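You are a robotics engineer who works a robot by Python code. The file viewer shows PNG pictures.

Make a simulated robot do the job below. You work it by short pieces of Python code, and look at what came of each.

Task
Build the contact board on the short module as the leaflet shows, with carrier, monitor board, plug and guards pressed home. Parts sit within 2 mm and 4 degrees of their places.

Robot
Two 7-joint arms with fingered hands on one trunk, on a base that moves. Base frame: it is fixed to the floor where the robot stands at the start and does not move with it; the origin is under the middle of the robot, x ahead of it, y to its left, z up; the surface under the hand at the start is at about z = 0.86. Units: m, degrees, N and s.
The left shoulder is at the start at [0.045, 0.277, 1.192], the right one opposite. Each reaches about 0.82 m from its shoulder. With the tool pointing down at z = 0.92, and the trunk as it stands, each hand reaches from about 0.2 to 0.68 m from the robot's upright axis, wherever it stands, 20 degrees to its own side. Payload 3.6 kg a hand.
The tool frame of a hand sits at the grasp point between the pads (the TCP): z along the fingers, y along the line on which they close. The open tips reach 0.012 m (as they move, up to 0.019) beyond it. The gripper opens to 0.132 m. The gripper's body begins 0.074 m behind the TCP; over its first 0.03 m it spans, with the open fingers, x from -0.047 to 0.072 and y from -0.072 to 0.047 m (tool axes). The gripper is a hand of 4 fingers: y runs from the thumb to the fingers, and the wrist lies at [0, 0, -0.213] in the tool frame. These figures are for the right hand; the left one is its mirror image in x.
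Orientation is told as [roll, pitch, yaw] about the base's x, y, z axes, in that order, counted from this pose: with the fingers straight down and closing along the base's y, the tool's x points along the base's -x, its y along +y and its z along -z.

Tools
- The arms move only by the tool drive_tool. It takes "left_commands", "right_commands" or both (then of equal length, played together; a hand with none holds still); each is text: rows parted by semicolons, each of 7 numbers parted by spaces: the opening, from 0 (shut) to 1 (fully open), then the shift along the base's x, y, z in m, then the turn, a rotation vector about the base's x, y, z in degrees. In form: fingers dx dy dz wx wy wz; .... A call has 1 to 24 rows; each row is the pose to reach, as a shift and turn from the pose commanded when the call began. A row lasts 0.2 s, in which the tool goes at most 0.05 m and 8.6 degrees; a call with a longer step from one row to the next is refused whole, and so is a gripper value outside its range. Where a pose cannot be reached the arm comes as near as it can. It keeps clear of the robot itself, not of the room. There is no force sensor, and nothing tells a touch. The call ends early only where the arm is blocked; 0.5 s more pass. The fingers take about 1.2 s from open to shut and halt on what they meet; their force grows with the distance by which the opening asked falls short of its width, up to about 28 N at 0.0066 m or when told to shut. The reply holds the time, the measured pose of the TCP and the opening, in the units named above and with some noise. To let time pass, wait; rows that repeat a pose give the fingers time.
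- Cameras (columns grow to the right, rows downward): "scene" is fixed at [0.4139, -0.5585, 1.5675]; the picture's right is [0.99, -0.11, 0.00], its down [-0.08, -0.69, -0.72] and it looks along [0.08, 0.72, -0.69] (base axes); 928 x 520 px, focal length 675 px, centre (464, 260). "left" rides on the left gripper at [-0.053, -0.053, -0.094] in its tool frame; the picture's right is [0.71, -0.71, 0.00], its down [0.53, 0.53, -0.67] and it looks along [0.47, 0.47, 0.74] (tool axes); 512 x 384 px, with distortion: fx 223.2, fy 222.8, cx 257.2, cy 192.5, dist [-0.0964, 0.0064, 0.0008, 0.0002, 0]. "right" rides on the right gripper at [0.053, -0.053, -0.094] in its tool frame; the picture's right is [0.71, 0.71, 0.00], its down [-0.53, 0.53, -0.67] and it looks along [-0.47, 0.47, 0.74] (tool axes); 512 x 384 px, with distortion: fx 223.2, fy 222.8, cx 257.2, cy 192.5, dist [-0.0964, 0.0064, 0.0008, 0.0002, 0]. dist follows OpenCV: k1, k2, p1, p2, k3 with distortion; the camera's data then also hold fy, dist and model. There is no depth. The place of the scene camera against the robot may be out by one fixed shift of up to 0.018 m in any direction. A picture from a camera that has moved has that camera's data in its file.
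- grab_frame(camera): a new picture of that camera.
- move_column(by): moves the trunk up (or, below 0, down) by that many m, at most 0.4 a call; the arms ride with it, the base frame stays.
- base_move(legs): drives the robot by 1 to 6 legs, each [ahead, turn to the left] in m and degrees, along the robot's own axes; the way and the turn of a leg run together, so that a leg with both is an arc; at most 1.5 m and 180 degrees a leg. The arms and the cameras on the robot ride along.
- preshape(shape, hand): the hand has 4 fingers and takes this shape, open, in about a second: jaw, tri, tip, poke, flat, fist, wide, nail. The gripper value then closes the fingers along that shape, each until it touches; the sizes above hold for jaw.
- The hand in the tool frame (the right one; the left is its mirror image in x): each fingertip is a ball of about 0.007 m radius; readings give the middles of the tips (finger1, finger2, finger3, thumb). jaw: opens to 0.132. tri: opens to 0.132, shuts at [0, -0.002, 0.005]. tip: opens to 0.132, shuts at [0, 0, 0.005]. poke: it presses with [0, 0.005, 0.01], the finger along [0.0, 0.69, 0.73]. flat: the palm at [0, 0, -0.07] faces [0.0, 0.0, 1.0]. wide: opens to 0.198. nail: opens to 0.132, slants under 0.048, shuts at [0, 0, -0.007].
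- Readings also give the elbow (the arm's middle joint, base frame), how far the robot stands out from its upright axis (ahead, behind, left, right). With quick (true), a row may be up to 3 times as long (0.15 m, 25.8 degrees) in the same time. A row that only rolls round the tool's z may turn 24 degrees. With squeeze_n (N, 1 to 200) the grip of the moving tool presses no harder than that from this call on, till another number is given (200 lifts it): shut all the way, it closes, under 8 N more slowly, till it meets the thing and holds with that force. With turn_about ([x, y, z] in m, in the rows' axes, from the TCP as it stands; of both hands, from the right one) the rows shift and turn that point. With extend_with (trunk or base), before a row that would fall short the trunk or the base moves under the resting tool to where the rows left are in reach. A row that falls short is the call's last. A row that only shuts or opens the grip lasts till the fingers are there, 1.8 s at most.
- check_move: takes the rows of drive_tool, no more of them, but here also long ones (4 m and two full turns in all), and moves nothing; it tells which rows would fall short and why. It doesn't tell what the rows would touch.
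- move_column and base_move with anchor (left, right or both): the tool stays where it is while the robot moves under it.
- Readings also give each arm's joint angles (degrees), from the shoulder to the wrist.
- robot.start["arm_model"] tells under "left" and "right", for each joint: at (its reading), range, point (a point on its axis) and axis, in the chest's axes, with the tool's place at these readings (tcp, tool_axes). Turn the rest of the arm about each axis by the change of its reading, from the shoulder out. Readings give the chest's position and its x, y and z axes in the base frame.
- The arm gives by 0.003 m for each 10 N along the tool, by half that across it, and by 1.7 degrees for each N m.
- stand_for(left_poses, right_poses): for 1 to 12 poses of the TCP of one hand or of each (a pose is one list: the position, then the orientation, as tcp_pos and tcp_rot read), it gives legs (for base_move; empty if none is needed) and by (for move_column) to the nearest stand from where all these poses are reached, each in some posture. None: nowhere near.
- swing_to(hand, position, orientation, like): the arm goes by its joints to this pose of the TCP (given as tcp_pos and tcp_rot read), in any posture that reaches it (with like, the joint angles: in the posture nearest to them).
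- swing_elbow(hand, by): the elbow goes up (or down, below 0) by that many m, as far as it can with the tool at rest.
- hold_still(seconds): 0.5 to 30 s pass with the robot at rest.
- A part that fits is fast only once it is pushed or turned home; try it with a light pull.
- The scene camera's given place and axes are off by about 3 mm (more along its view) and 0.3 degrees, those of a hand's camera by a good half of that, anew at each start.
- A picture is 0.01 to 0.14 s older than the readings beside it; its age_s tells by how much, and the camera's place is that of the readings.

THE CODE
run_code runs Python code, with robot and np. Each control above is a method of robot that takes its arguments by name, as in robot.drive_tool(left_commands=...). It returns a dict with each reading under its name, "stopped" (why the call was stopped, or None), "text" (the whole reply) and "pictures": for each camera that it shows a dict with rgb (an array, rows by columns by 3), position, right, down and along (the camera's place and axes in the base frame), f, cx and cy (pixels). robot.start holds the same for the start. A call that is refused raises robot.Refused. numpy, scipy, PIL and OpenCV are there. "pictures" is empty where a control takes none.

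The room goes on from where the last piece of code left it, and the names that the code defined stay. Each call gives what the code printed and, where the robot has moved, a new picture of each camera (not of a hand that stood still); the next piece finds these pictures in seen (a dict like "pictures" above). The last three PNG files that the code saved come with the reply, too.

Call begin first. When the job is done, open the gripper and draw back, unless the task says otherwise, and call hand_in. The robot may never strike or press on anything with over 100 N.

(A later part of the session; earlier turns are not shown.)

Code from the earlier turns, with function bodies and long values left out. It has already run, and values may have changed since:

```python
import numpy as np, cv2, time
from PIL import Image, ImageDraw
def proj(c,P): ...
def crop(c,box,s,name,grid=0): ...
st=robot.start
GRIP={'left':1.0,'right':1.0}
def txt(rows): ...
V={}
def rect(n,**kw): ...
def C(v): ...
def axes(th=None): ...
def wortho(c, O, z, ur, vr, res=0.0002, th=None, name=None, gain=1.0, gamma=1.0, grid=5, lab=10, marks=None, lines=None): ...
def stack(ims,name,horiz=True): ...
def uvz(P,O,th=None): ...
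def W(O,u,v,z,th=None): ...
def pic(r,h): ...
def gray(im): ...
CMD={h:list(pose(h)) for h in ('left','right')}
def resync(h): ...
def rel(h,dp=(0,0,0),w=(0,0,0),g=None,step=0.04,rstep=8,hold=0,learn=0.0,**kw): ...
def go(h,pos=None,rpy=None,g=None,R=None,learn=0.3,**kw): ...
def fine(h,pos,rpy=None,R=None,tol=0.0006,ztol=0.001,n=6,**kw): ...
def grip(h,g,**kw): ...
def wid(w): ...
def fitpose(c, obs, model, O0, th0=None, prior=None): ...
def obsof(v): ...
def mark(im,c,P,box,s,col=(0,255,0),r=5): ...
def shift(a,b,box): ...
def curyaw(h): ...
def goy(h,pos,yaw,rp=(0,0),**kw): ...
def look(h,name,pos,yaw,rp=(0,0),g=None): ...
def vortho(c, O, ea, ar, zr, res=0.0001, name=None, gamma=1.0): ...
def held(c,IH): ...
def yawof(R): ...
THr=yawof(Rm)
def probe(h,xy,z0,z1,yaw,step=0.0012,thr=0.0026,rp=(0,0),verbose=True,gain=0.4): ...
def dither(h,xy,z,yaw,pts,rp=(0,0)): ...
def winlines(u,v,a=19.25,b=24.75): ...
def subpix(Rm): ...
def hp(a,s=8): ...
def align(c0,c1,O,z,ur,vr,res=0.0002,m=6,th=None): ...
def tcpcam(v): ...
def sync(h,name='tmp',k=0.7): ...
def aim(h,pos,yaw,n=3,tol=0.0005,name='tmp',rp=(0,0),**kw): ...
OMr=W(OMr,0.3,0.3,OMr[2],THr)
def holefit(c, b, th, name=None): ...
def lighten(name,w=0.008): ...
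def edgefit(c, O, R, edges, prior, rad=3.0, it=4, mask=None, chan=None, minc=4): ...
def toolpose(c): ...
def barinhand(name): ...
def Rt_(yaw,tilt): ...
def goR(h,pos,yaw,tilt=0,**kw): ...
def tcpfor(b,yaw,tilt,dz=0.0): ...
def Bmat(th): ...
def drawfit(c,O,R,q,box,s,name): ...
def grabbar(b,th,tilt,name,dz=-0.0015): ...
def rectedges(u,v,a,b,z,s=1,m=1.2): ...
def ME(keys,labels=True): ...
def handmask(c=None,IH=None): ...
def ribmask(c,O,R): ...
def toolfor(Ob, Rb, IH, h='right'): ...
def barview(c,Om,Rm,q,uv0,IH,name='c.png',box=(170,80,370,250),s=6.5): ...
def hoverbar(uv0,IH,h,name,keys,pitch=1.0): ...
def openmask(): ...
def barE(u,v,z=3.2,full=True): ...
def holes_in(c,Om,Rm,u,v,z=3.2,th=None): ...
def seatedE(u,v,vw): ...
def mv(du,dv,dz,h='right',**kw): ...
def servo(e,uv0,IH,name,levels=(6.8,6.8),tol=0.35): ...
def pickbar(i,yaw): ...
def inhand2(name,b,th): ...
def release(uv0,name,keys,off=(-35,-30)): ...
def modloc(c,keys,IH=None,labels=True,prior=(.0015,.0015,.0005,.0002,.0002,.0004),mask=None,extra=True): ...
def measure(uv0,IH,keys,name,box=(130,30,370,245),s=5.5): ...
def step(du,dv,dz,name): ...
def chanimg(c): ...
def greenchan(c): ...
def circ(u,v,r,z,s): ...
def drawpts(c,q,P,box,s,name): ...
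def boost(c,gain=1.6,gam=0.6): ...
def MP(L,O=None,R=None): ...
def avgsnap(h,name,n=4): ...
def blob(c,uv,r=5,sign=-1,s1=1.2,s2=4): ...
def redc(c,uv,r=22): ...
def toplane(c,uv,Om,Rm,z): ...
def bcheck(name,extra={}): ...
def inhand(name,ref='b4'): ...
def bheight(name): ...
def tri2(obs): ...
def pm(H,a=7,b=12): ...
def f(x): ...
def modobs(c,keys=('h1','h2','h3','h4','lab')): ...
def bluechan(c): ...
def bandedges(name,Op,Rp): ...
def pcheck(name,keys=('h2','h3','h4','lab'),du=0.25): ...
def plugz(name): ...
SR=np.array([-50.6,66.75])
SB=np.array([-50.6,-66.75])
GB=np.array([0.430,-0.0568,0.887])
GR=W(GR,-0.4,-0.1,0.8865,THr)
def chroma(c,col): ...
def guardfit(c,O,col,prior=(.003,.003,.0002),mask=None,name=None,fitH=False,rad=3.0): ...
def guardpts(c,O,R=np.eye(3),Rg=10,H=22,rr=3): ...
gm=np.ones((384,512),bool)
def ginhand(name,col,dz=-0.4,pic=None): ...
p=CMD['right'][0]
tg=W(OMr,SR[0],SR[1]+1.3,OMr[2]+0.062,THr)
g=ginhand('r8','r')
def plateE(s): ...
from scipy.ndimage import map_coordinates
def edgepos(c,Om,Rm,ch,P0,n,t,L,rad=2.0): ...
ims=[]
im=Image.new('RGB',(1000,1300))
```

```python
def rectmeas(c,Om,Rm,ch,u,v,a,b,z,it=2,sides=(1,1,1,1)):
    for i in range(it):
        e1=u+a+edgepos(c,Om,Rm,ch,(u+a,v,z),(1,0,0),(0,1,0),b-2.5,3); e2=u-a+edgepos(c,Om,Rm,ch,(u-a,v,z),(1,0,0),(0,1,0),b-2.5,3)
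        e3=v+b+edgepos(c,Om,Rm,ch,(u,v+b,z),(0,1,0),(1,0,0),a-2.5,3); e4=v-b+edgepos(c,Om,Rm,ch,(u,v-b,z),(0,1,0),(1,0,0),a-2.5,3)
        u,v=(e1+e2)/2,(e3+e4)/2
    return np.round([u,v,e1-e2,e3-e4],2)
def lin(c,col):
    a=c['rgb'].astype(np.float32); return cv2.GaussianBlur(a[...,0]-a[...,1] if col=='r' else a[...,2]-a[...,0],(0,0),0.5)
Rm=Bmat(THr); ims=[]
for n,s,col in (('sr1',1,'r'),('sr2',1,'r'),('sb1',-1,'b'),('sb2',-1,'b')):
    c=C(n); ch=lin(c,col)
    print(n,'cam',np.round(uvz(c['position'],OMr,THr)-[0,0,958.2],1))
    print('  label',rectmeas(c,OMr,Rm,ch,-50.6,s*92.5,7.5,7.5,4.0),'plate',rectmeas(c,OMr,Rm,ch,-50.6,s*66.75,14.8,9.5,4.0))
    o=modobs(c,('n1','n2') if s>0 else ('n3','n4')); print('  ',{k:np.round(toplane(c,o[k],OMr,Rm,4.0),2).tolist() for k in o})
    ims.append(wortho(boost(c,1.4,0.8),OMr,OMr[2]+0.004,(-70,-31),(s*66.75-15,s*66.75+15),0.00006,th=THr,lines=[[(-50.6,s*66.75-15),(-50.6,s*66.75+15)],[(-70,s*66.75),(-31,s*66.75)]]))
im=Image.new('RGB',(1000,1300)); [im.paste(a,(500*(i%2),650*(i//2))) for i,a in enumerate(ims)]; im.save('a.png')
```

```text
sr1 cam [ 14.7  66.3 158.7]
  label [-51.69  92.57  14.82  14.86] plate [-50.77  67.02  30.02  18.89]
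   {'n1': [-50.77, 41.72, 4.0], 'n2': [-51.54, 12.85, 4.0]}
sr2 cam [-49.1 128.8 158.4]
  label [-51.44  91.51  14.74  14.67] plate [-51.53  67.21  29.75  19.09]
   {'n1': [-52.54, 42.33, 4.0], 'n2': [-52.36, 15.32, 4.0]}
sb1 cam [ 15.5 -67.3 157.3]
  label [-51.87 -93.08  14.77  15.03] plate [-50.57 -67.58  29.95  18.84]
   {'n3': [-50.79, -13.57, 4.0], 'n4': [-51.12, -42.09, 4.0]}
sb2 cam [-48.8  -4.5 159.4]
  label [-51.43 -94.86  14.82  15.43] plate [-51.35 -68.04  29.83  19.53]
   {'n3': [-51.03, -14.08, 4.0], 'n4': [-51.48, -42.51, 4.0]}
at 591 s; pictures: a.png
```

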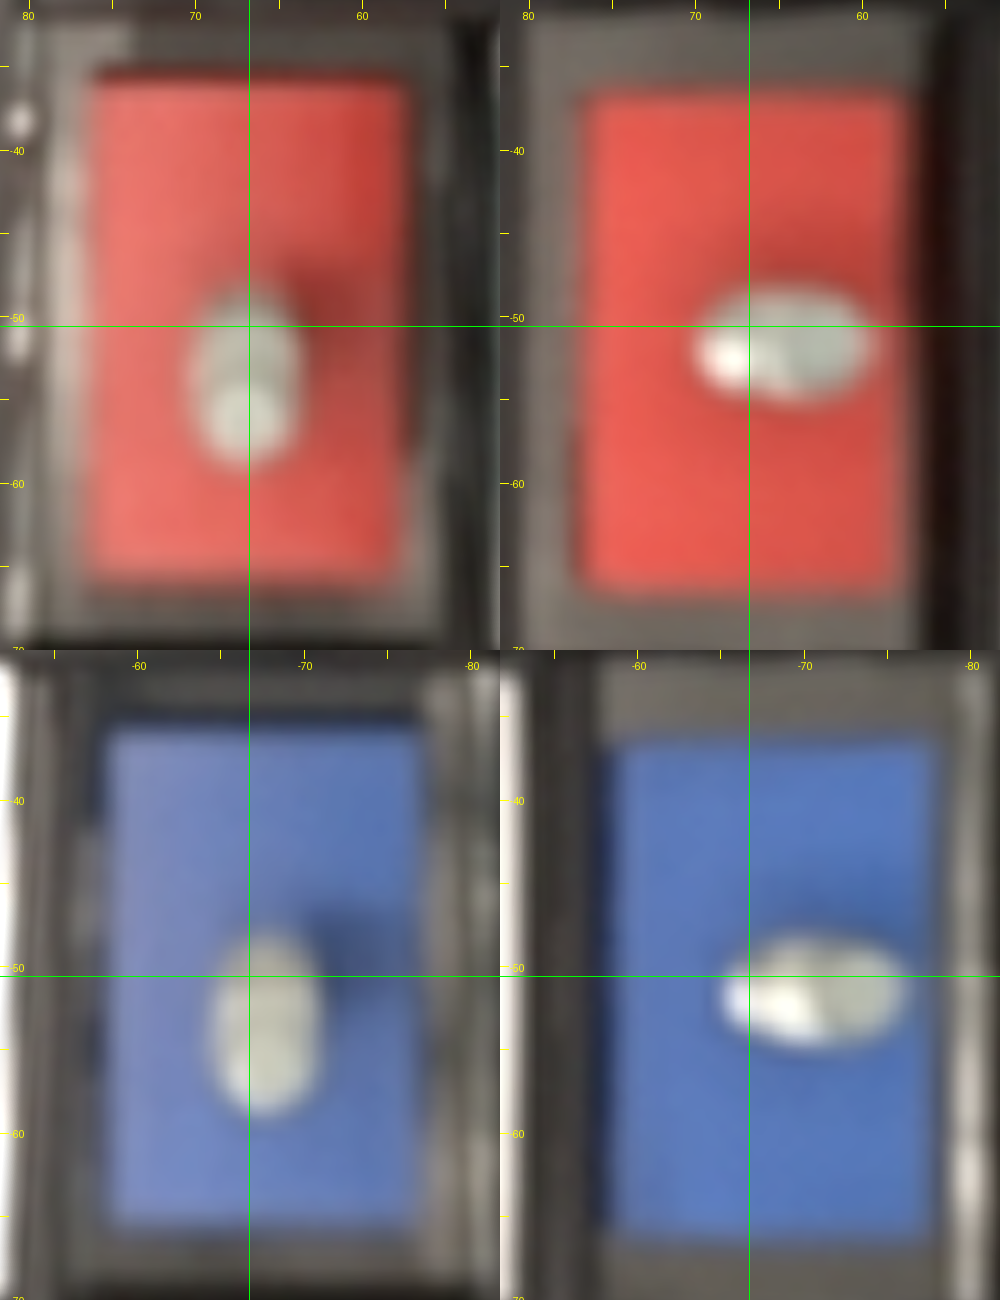

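```python
import io,contextlib
def gcheck(name,col='r',new=True,pic='a.png'):
    if new: avgsnap('right',name,3)
    c=C(name); Rm=Bmat(THr); ch=lin(c,col)
    with contextlib.redirect_stdout(io.StringIO()): g=ginhand(name,col)
    pt=tcpcam(V[name])[0]; G=uvz(g,OMr,THr)-[0,0,958.2]
    if col=='r':
        L=rectmeas(c,OMr,Rm,ch,-50.6,91.8,7.4,7.4,4.5); su,sv=L[0]-0.05,L[1]-25.0
        pe=sv+9.5; pe=pe+edgepos(c,OMr,Rm,ch,(su,pe,2.0),(0,1,0),(1,0,0),11,2.5)
        print(name,'label',L,'stud v by plate edge %.2f'%(pe-9.5))
    print('   stud (%.2f,%.2f) guard top'%(su,sv),np.round(G,2),'OFFSET guard-stud (%.2f,%.2f)'%(G[0]-su,G[1]-sv),'inhand',np.round(Rm.T@(g-pt)*1e3,2),'cmd z %.1f'%(CMD['right'][0][2]*1e3-958.2))
    P=[(MP([(su,sv,2),(su,sv,15)]),(0,255,0)),(np.array([g,g-[0,0,0.024]]),(0,255,255))]
    drawpts(boost(c,1.5,0.8),[],P,(202,95,312,205),7,pic)
    return G[0]-su,G[1]-sv
d=gcheck('r8',new=False)
mv(-d[0],-d[1],0,hold=1); mv(0,0,-17,step=0.006,hold=2)
d=gcheck('r9')
```

```text
r8 label [-50.68  92.94  14.8   14.71] stud v by plate edge 67.83
   stud (-50.73,67.94) guard top [-49.24  68.05  59.92] OFFSET guard-stud (1.49,0.11) inhand [ 0.02 -1.31 -0.4 ] cmd z 62.0
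pos spread [0. 0. 0.]
r9 label [-51.91  91.73  14.82  14.81] stud v by plate edge 66.77
   stud (-51.96,66.73) guard top [-52.84  67.25  44.18] OFFSET guard-stud (-0.88,0.52) inhand [ 0.03 -1.26 -0.4 ] cmd z 45.0
at 593 s; pictures: scene, right, a.png
```

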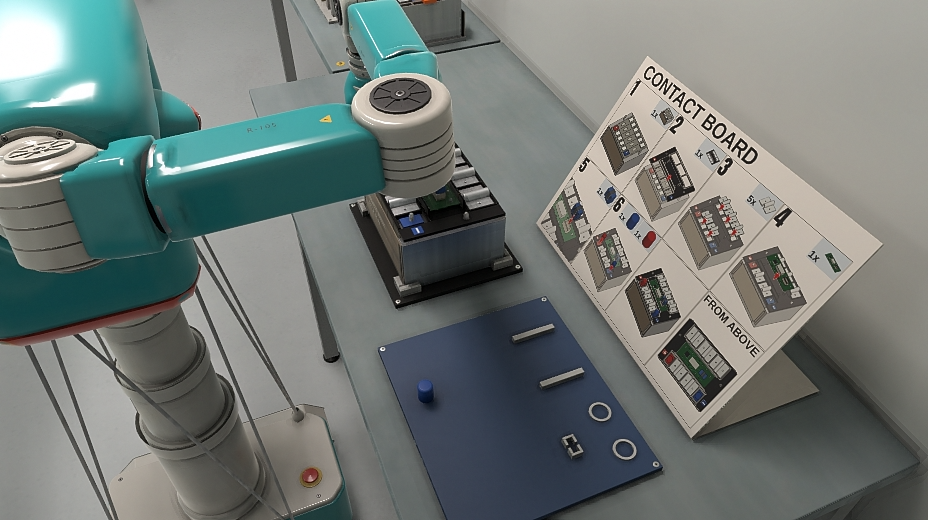

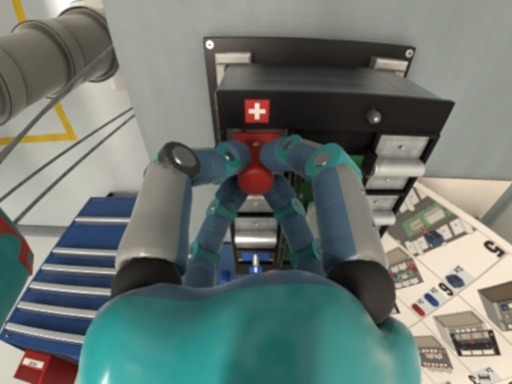

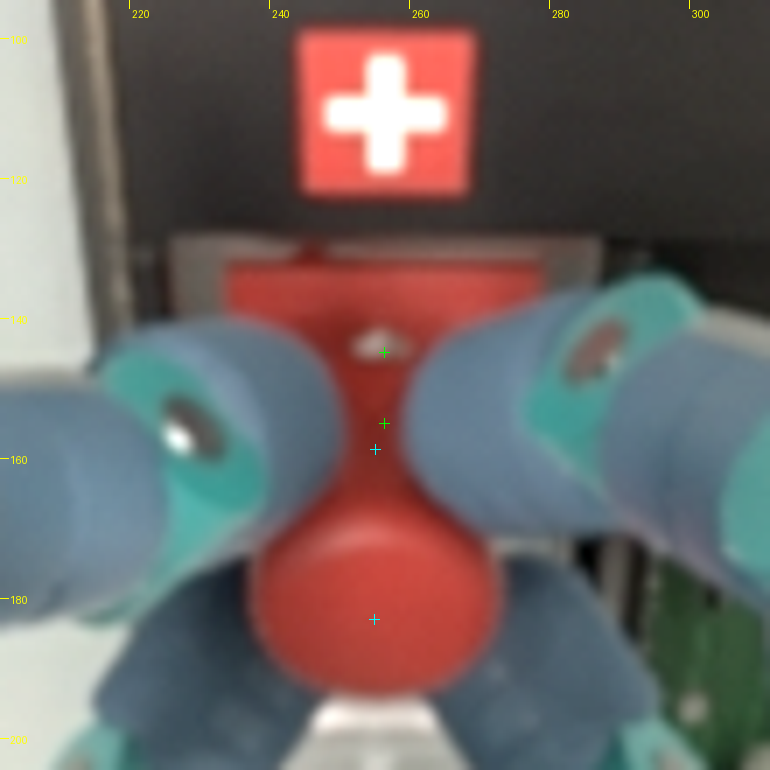

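```python
mv(0.7,-0.4,-4,step=0.002,hold=2); d=gcheck('r10')
if np.hypot(*d)>0.5: mv(-0.8*d[0],-0.8*d[1],0,hold=2); d=gcheck('r11')
```

```text
pos spread [0. 0. 0.]
r10 label [-50.92  92.12  14.69  14.63] stud v by plate edge 67.29
   stud (-50.97,67.12) guard top [-50.43  67.05  39.55] OFFSET guard-stud (0.54,-0.07) inhand [ 0.04 -1.15 -0.4 ] cmd z 41.0
pos spread [0. 0. 0.]
r11 label [-51.58  90.97  14.79  14.72] stud v by plate edge 66.09
   stud (-51.63,65.97) guard top [-51.89  66.26  40.57] OFFSET guard-stud (-0.26,0.29) inhand [ 0.03 -1.16 -0.4 ] cmd z 41.0
at 594 s; pictures: scene, right, a.png
```

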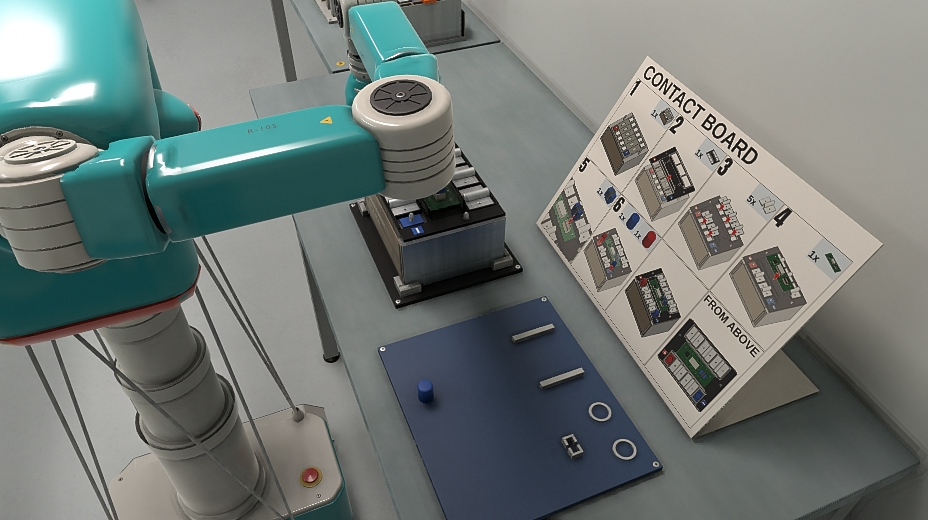

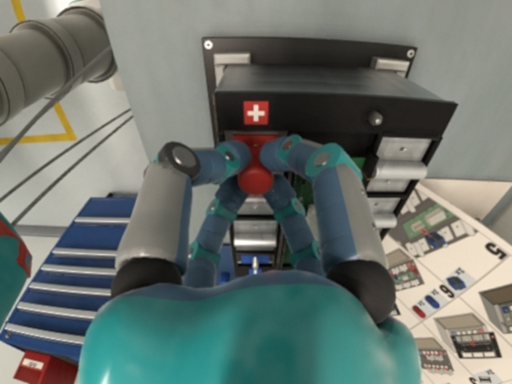

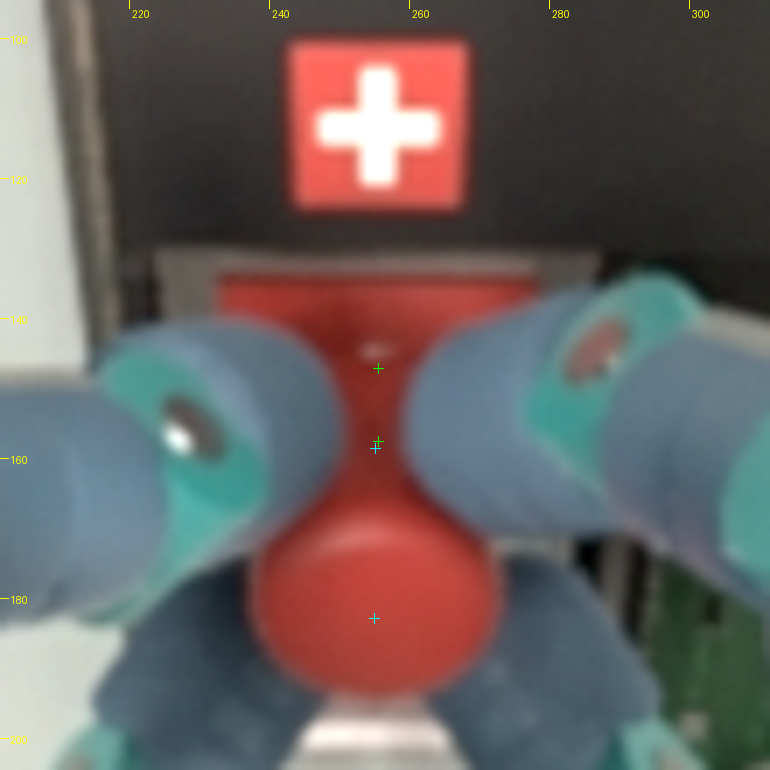

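```python
mv(0,0,-3,step=0.0015,hold=2); d=gcheck('r12')
mv(0,0,-3,step=0.0015,hold=2); d=gcheck('r13')
print(st['right_fingertips'],st['right_tcp_pos'])
```

```text
pos spread [0. 0. 0.]
r12 label [-51.75  91.5   14.73  14.68] stud v by plate edge 66.43
   stud (-51.80,66.50) guard top [-51.98  66.66  37.65] OFFSET guard-stud (-0.18,0.16) inhand [ 0.01 -0.86 -0.4 ] cmd z 38.0
pos spread [0. 0. 0.]
r13 label [-50.41  91.98  14.59  14.65] stud v by plate edge 67.38
   stud (-50.46,66.98) guard top [-50.11  66.4   33.89] OFFSET guard-stud (0.35,-0.58) inhand [ 0.03 -1.15 -0.4 ] cmd z 35.0
[[0.0129, 0.0, 0.0047], [-0.0001, 0.0141, 0.0054], [-0.0137, -0.0002, 0.0044], [0.0003, -0.0127, 0.0048]] [0.3951, 0.2984, 0.9912]
at 597 s; pictures: scene, right, a.png
```

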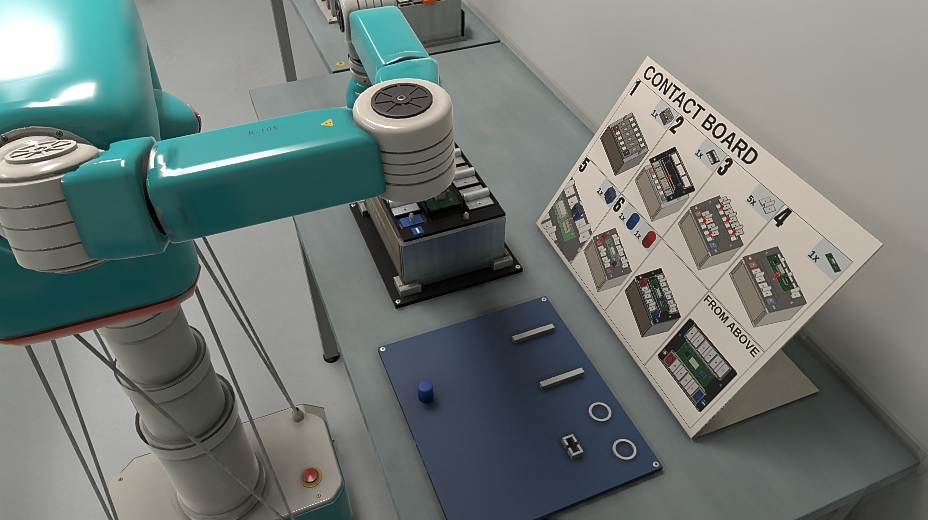

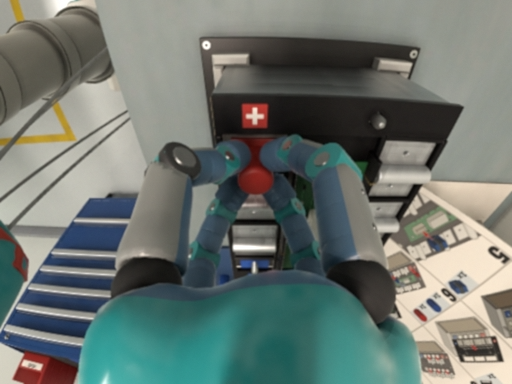

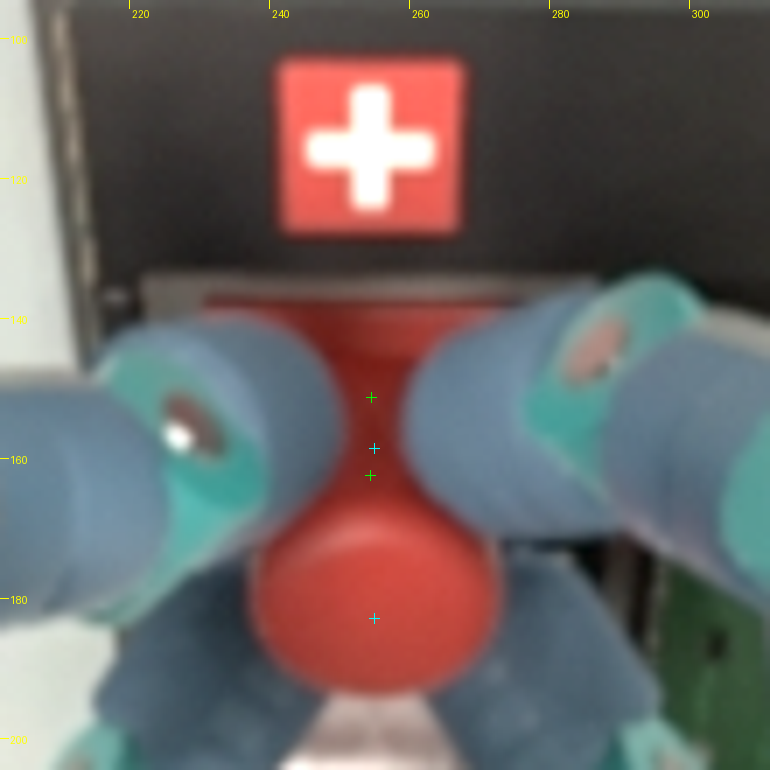

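```python
def labrow(n): 
    c=C(n); return np.round(redc(c,proj(c,MP([(-50.6,91.8,4.5)]))[0]),2)
for n in ('r11','r12','r13'): print(n,labrow(n))
for i in range(4):
    mv(0,0,-3,step=0.0015,hold=2); d=gcheck('r14%d'%i); print(labrow('r14%d'%i),shift(V['r13'],V['r14%d'%i],(232,168,278,198)))
print(st['right_fingertips'],st['right_tcp_pos'])
```

```text
r11 [255.6  112.57]
r12 [255.4  113.71]
r13 [254.41 115.49]
pos spread [0. 0. 0.]
r140 label [-51.5   91.86  14.67  14.74] stud v by plate edge 66.90
   stud (-51.55,66.86) guard top [-51.55  66.52  31.09] OFFSET guard-stud (-0.00,-0.34) inhand [ 0.03 -0.94 -0.4 ] cmd z 32.0
[255.2  117.51] (array([-0.05, -0.02], dtype=float32), 0.99)
pos spread [0. 0. 0.]
r141 label [-51.42  92.48  14.74  14.77] stud v by plate edge 66.52
   stud (-51.47,67.48) guard top [-51.36  67.97  28.76] OFFSET guard-stud (0.11,0.49) inhand [ 0.07 -1.05 -0.4 ] cmd z 29.0
[254.9  120.63] (array([-0.03,  0.46], dtype=float32), 0.792)
pos spread [0. 0. 0.]
r142 label [-50.57  90.97  14.75  14.81] stud v by plate edge 64.06
   stud (-50.62,65.97) guard top [-51.08  66.03  26.86] OFFSET guard-stud (-0.46,0.06) inhand [ 0.1  -1.39 -0.4 ] cmd z 26.0
[255.86 121.91] (array([0.19, 0.55], dtype=float32), 0.888)
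pos spread [0. 0. 0.]
r143 label [-50.55  90.92  14.8   14.85] stud v by plate edge 64.96
   stud (-50.60,65.92) guard top [-50.96  65.74  26.48] OFFSET guard-stud (-0.36,-0.18) inhand [ 0.   -1.76 -0.4 ] cmd z 23.0
[255.56 122.35] (array([-0.15,  0.73], dtype=float32), 0.849)
[[0.0129, 0.0, 0.0047], [-0.0001, 0.0141, 0.0054], [-0.0137, -0.0002, 0.0044], [0.0003, -0.0127, 0.0048]] [0.394, 0.2975, 0.9838]
at 602 s; pictures: scene, right, a.png
```

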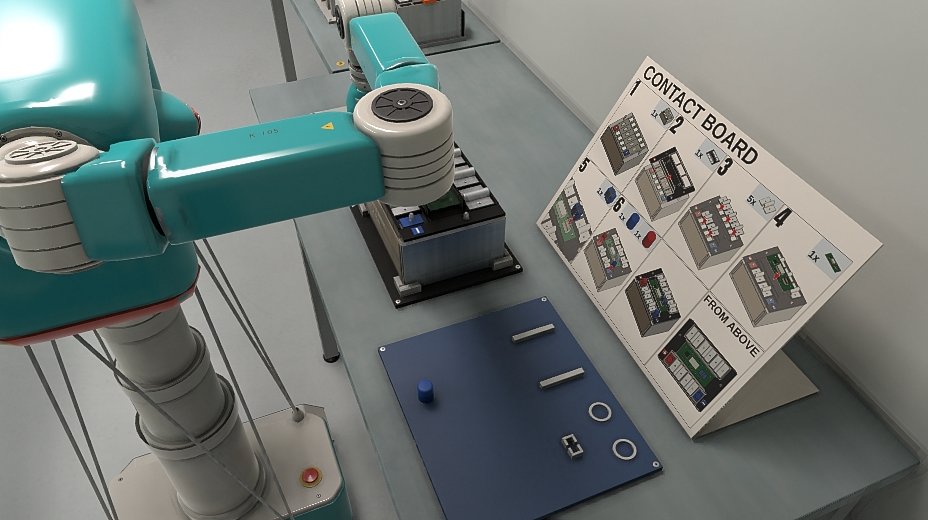

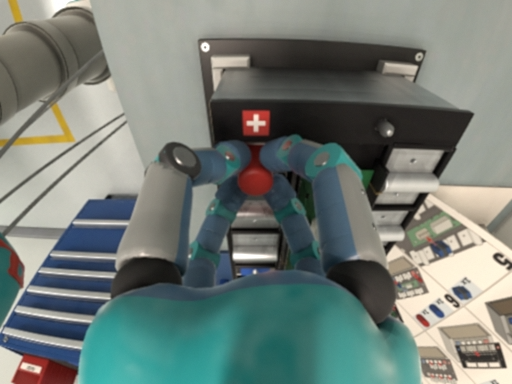

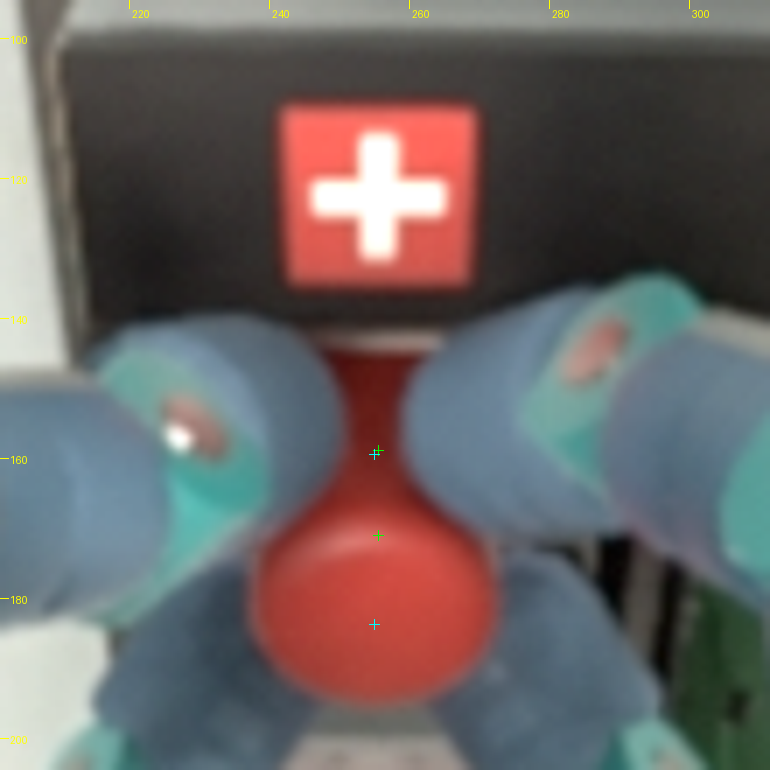

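```python
def toprow(n,col='r'):
    ch=cv2.GaussianBlur(chroma(C(n),col),(0,0),0.6); s=np.arange(188,201,0.1); pr=np.mean([map_coordinates(ch,[s,0*s+x],order=3) for x in (252,254,256,258)],0)
    g=-np.gradient(pr); w=np.clip(g-0.5*g.max(),0,None); return round((s*w).sum()/w.sum(),2)
def rep(n): 
    l=labrow(n); t=toprow(n); print(n,'label row',l[1],'top row',t,'hand z %.1f'%(tcpcam(V[n])[0][2]*1e3-958.2),'cmd %.1f'%(CMD['right'][0][2]*1e3-958.2))
for n in ('r141','r142','r143'): rep(n)
for i in range(2):
    mv(0,0,-2.5,step=0.001,hold=3); avgsnap('right','r15%d'%i,2); rep('r15%d'%i)
mv(0,0,9,step=0.003,hold=2); avgsnap('right','r16',2); rep('r16')
mv(0,0,1.5,hold=2); avgsnap('right','r17',2); rep('r17')
mv(0,0,1.2,hold=2); avgsnap('right','r18',2); rep('r18')
print(st['right_fingertips'],st['right_tcp_pos'])
```

```text
r141 label row 120.63 top row 193.79 hand z 29.2 cmd 23.0
r142 label row 121.91 top row 194.13 hand z 27.3 cmd 23.0
r143 label row 122.35 top row 194.85 hand z 26.9 cmd 23.0
pos spread [0. 0. 0.]
r150 label row 122.31 top row 195.13 hand z 25.4 cmd 20.5
pos spread [0. 0. 0.]
r151 label row 122.9 top row 195.43 hand z 25.0 cmd 18.0
pos spread [0. 0. 0.]
r16 label row 121.71 top row 194.18 hand z 27.0 cmd 27.0
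pos spread [0. 0. 0.]
r17 label row 121.35 top row 193.92 hand z 27.3 cmd 28.5
pos spread [0. 0. 0.]
r18 label row 121.2 top row 193.61 hand z 27.5 cmd 29.7
[[0.0124, 0.0006, 0.0049], [-0.0001, 0.0141, 0.0054], [-0.0137, -0.0002, 0.0044], [0.0003, -0.0127, 0.0048]] [0.3938, 0.2994, 0.9849]
at 609 s; pictures: scene
```

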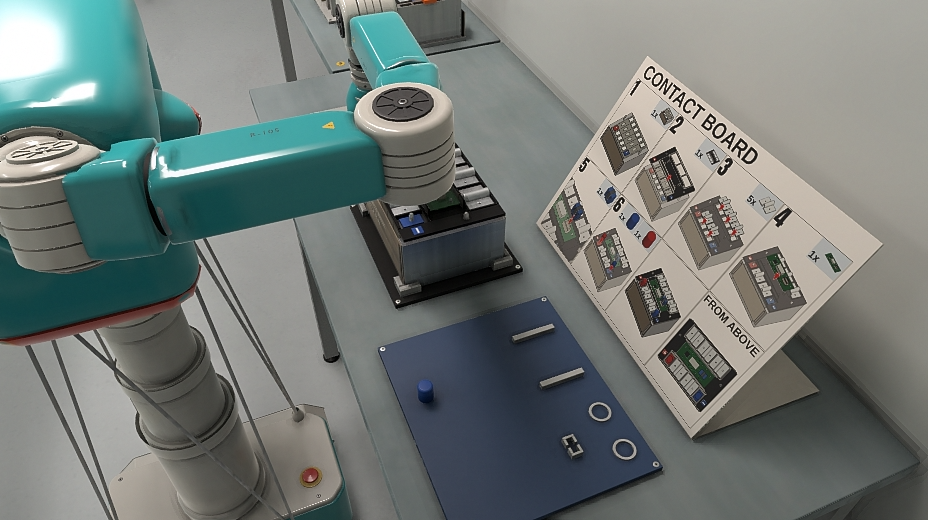

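```python
mv(0,0,-5,step=0.002,hold=1); mv(0,0,2.3,hold=2)
grip('right',wid(0.026),hold=4)
mv(0,0,8,step=0.003); mv(0,0,30,step=0.012,hold=1)
grip('right',wid(0.06),hold=2); avgsnap('right','r19',3)
crop(C('r19'),(167,20,347,210),5,'a.png',20)
GB[2]=0.888
p=CMD['right'][0]; go('right',[p[0],p[1],1.045],learn=0,step=0.035)
goR('right',W(GB,-10,0,1.045,THr),200)
goR('right',W(GB,-10,0,0.92,THr),150.9,hold=2,g=0.6); avgsnap('right','u1',4)
goR('right',W(GB,0,-10,0.92,THr),240.9,hold=2); avgsnap('right','u2',4)
for n in ('u1','u2'):
    g=guardfit(C(n),GB,'b',name='b.png',fitH=True); print(n,np.round(uvz(g,GB,THr),2))
```

```text
width 0.0263 [[0.0193, 0.0005, 0.0057], [-0.0007, 0.019, 0.0049], [-0.02, 0.0006, 0.0055], [-0.0001, -0.0201, 0.0054]]
width 0.0601 [[0.0378, -0.0002, 0.0045], [0.0004, 0.0356, 0.0055], [-0.0369, -0.0001, 0.0061], [0.0, -0.0358, 0.0044]]
pos spread [0. 0. 0.]
pos spread [0. 0. 0.]
pos spread [0. 0. 0.]
guardfit n=116/116 med 0.17 [ 0.39 -0.3  -0.   -0.42  0.76]
u1 [  0.39  -0.3  888.  ]
guardfit n=118/118 med 0.09 [-1.21  0.04 -0.   -0.34  0.08]
u2 [ -1.21   0.04 888.  ]
at 624 s; pictures: scene, right, a.png, b.png
```

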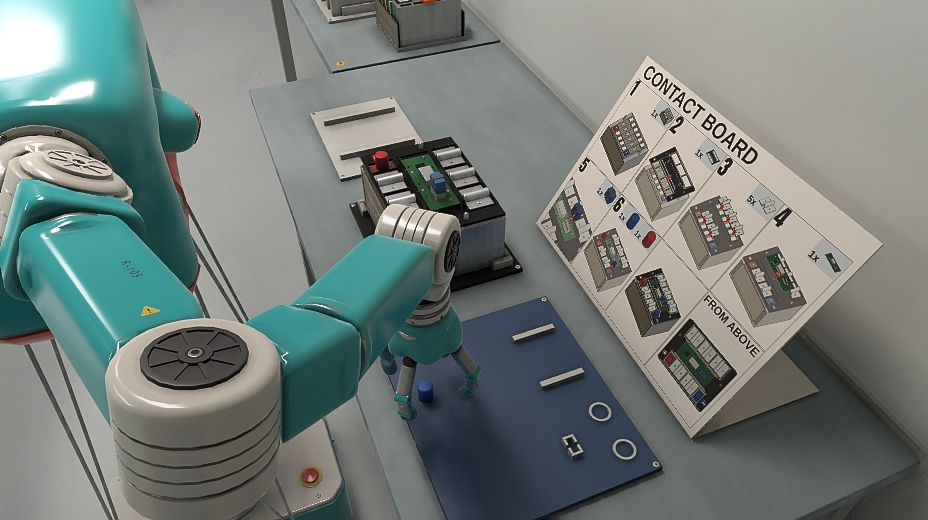

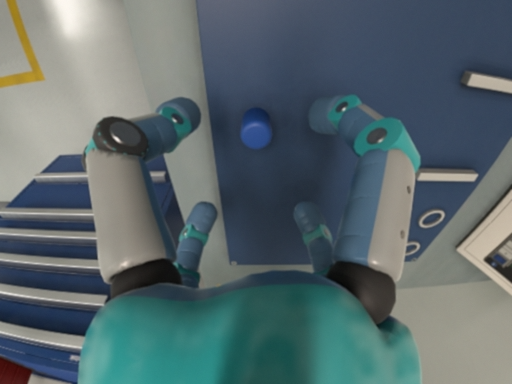

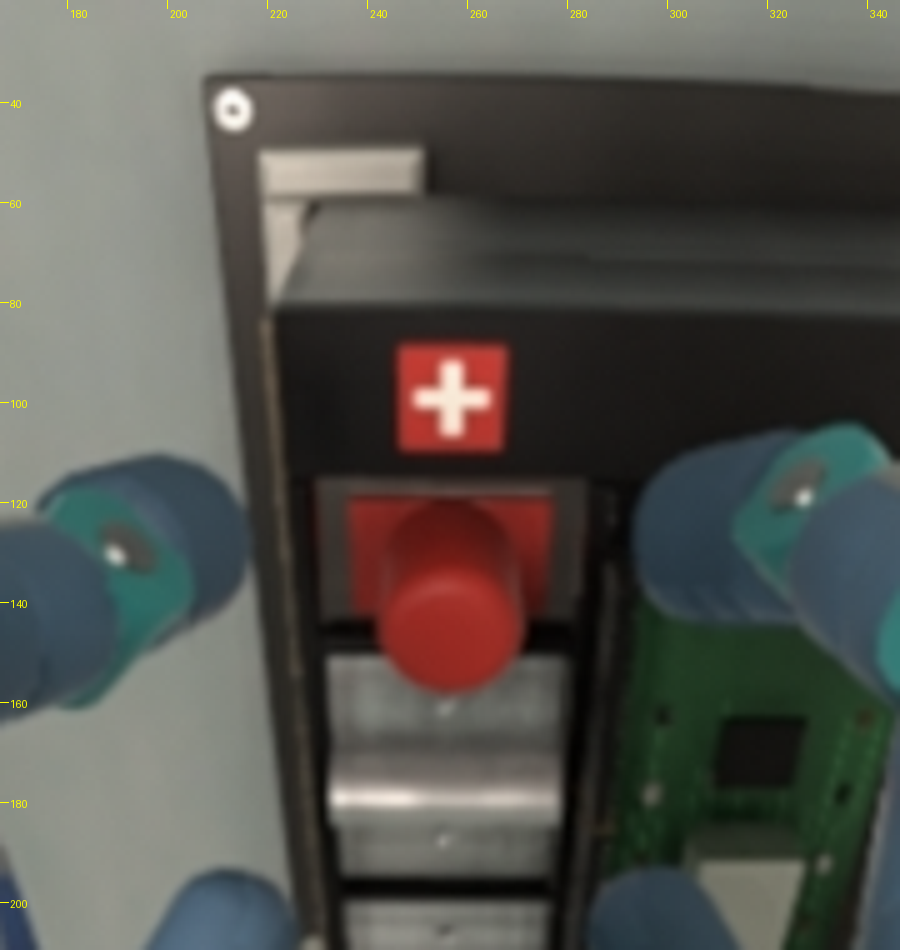

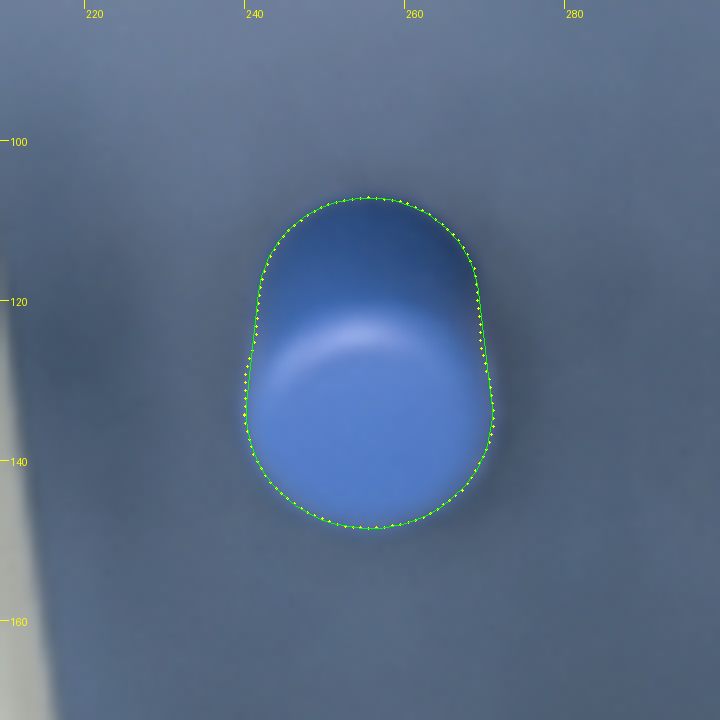

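```python
GB=W(GB,-0.8,-0.2,0.888,THr)
goR('right',W(GB,0,0,0.93,THr),150.9)
goR('right',W(GB,0,0,0.912,THr),60.9,g=wid(0.034),hold=3); avgsnap('right','u3',3)
print(st['right_joints'] if 'right_joints' in st else [k for k in st])
g=guardfit(C('u3'),GB,'b',name='b.png'); pt=tcpcam(V['u3'])[0]; print(np.round(uvz(g,GB,THr),2),np.round(uvz(pt,GB,THr),2))
dd=Bmat(THr).T@(g-pt)*1e3; print(dd)
tgB=W(OMr,SB[0],SB[1],OMr[2]+0.02,THr); p=CMD['right'][0]
print(robot.check_move(right_commands=txt([[GRIP['right'],0,0,1.045-p[2],0,0,0],[GRIP['right'],tgB[0]-p[0],tgB[1]-p[1],1.045-p[2],0,0,0],[GRIP['right'],*(tgB-p),0,0,0]]))['text'][:600])
```

```text
pos spread [0. 0. 0.]
['stopped', 'text', 'time', 'left_tcp_pos', 'left_tcp_rot', 'left_grip_width', 'left_shape', 'left_fingertips', 'left_joint angles', 'left_elbow', 'right_tcp_pos', 'right_tcp_rot', 'right_grip_width', 'right_shape', 'right_fingertips', 'right_joint angles', 'right_elbow', "right joints allow a turn about the tool's z of", 'trunk travel left (down, up)', 'robot x, y, heading', 'stands out', 'chest position', 'chest axes', 'pictures']
guardfit n=120/120 med 0.10 [ 1.4   0.78  0.   -0.45  1.74]
[  1.4    0.78 888.  ] [  0.61  -0.74 912.08]
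[  0.7914   1.5279 -24.0808]
every row is in reach
right fingertips at the last pose, as now bent (base frame): [[0.42, 0.149, 0.973], [0.411, 0.18, 0.973], [0.443, 0.19, 0.971], [0.452, 0.158, 0.973]]
at 630 s; pictures: scene, right, b.png
```

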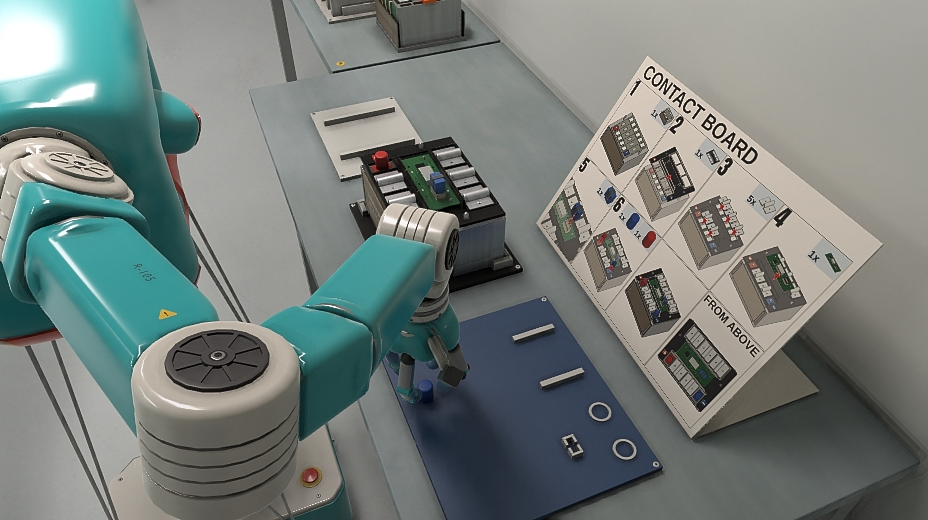

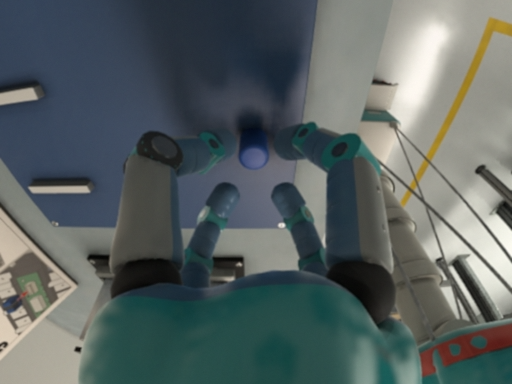

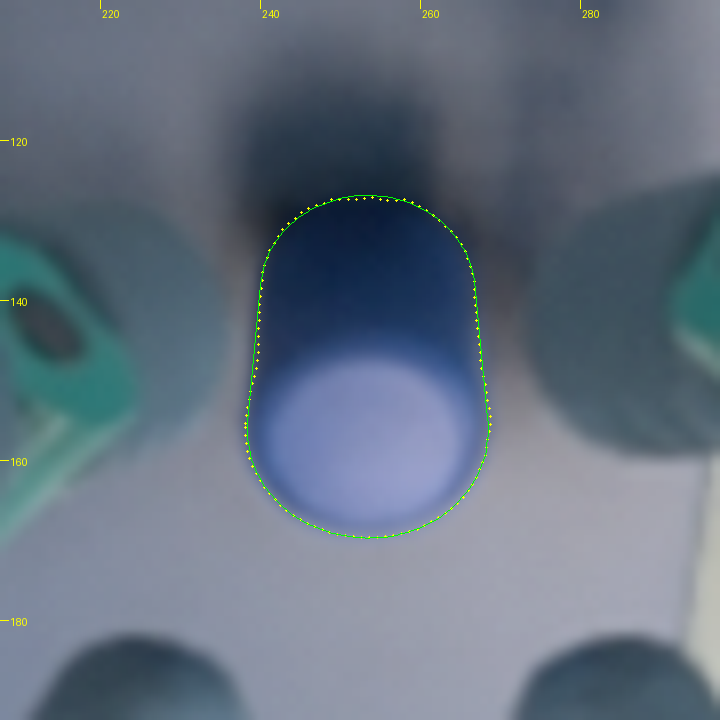

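```python
mv(0.6,1.0,0,hold=1); mv(0,0,-23.6,step=0.007,hold=2); avgsnap('right','u4',3)
g=guardfit(C('u4'),GB,'b',name='b.png'); pt=tcpcam(V['u4'])[0]; dd=Bmat(THr).T@(g-pt)*1e3; print(dd,pt,CMD['right'][0])
ims=[crop(boost(C(n),1.3,0.8),(212,120,302,210),7,'a.png',10) for n in ('r5','u4')]
im=Image.new('RGB',(1260,630)); [im.paste(a,(630*i,0)) for i,a in enumerate(ims)]; im.save('a.png')
```

```text
pos spread [0. 0. 0.]
guardfit n=135/141 med 0.16 [ 1.8   0.83  0.   -0.59  1.62]
[0.5587 1.1561 0.8652] [ 0.4306 -0.0572  0.8871] [ 0.4296 -0.0561  0.8884]
at 632 s; pictures: scene, right, b.png, a.png
```

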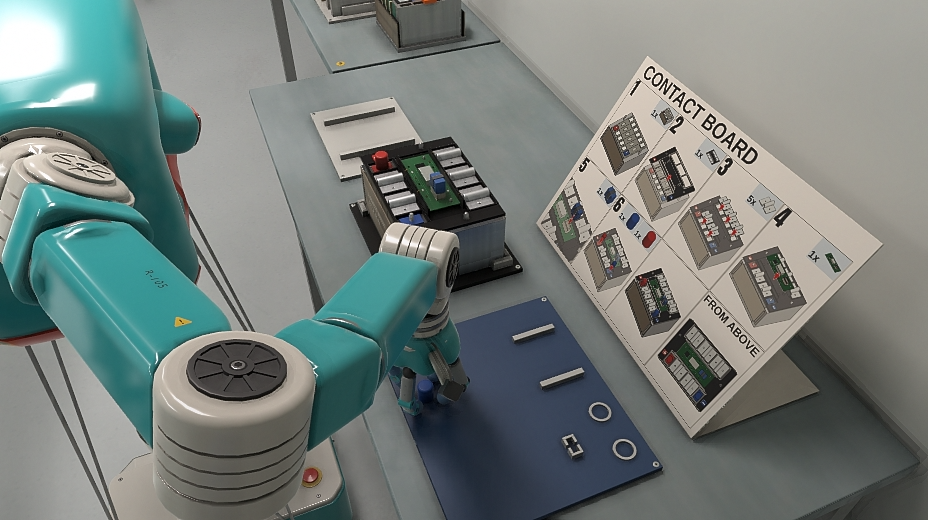

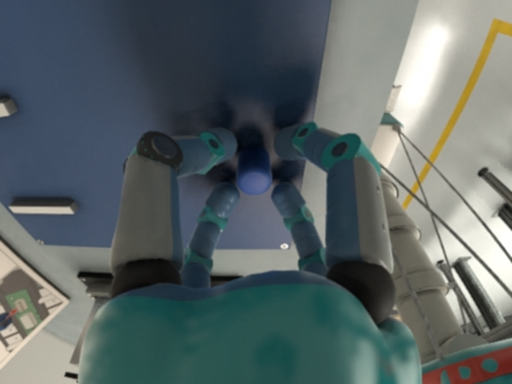

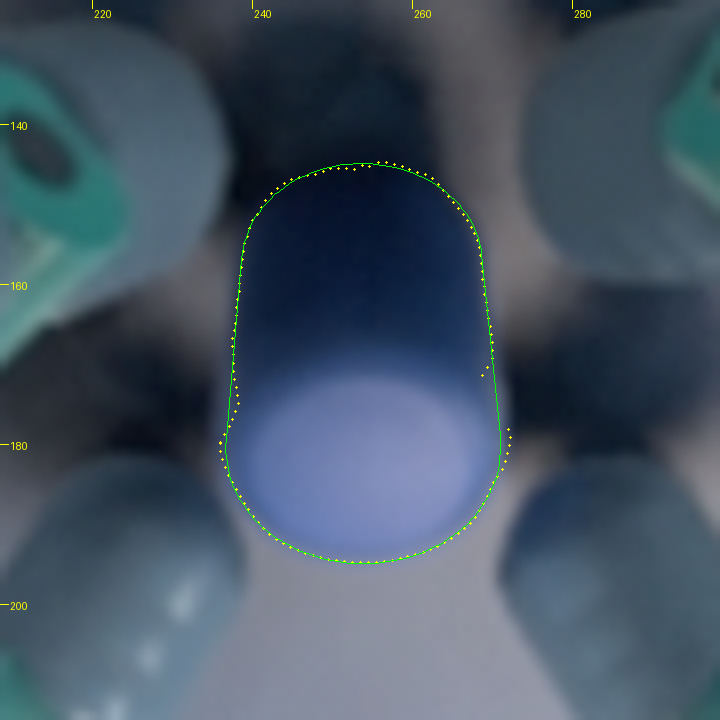

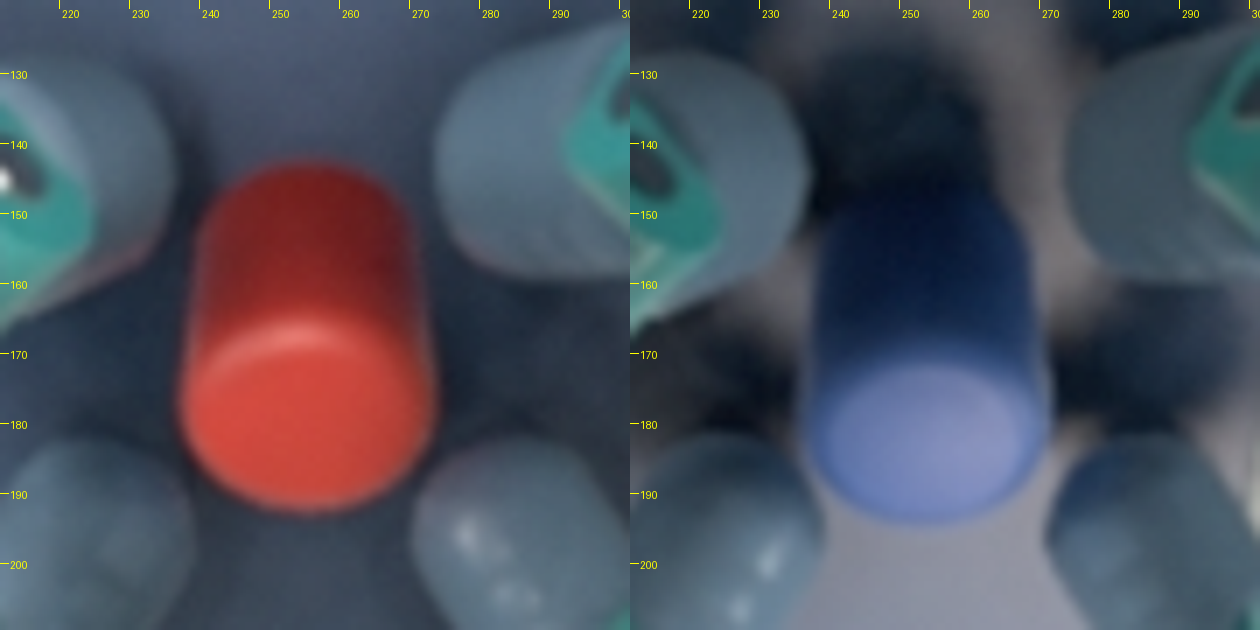

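```python
grip('right',wid(0.024),hold=1); grip('right',0,hold=3,squeeze_n=12); avgsnap('right','u6',2); print(tcpcam(V['u6'])[0])
mv(0,0,8,step=0.004); mv(0,0,25,step=0.012,hold=2); avgsnap('right','u7',3)
print(st['right_fingertips'],st['right_grip_width'])
assert 0.012<st['right_grip_width']<0.022
p=CMD['right'][0]; go('right',[p[0],p[1],1.045],learn=0,step=0.035)
tg=W(OMr,SB[0]-0.5,SB[1]-1.3,OMr[2]+0.062,THr)
go('right',[tg[0],tg[1],1.045],learn=0,step=0.035,hold=1)
go('right',tg,learn=0,step=0.015,hold=2); avgsnap('right','u8',3)
ims=[crop(boost(C(n),1.3,0.8),(212,120,302,210),6,'a.png',10) for n in ('r7','u6','u7')]
im=Image.new('RGB',(1620,540)); [im.paste(a,(540*i,0)) for i,a in enumerate(ims)]; im.save('a.png')
crop(boost(C('u8'),1.3,0.8),(187,70,327,210),6,'b.png',20)
```

```text
width 0.0225 [[0.0203, -0.0002, 0.006], [-0.0005, 0.0212, 0.0064], [-0.0199, 0.0005, 0.0059], [-0.0001, -0.0199, 0.0056]]
width 0.0155 [[0.0131, -0.0005, 0.005], [-0.0003, 0.0141, 0.0048], [-0.0135, -0.0008, 0.005], [0.0, -0.0129, 0.0049]]
pos spread [0. 0. 0.]
[ 0.4304 -0.0571  0.887 ]
pos spread [0. 0. 0.]
[[0.0131, -0.0005, 0.005], [-0.0003, 0.0141, 0.0048], [-0.0135, -0.0008, 0.005], [0.0, -0.0129, 0.0049]] 0.0155
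pos spread [0. 0. 0.]
at 641 s; pictures: scene, right, a.png, b.png
```

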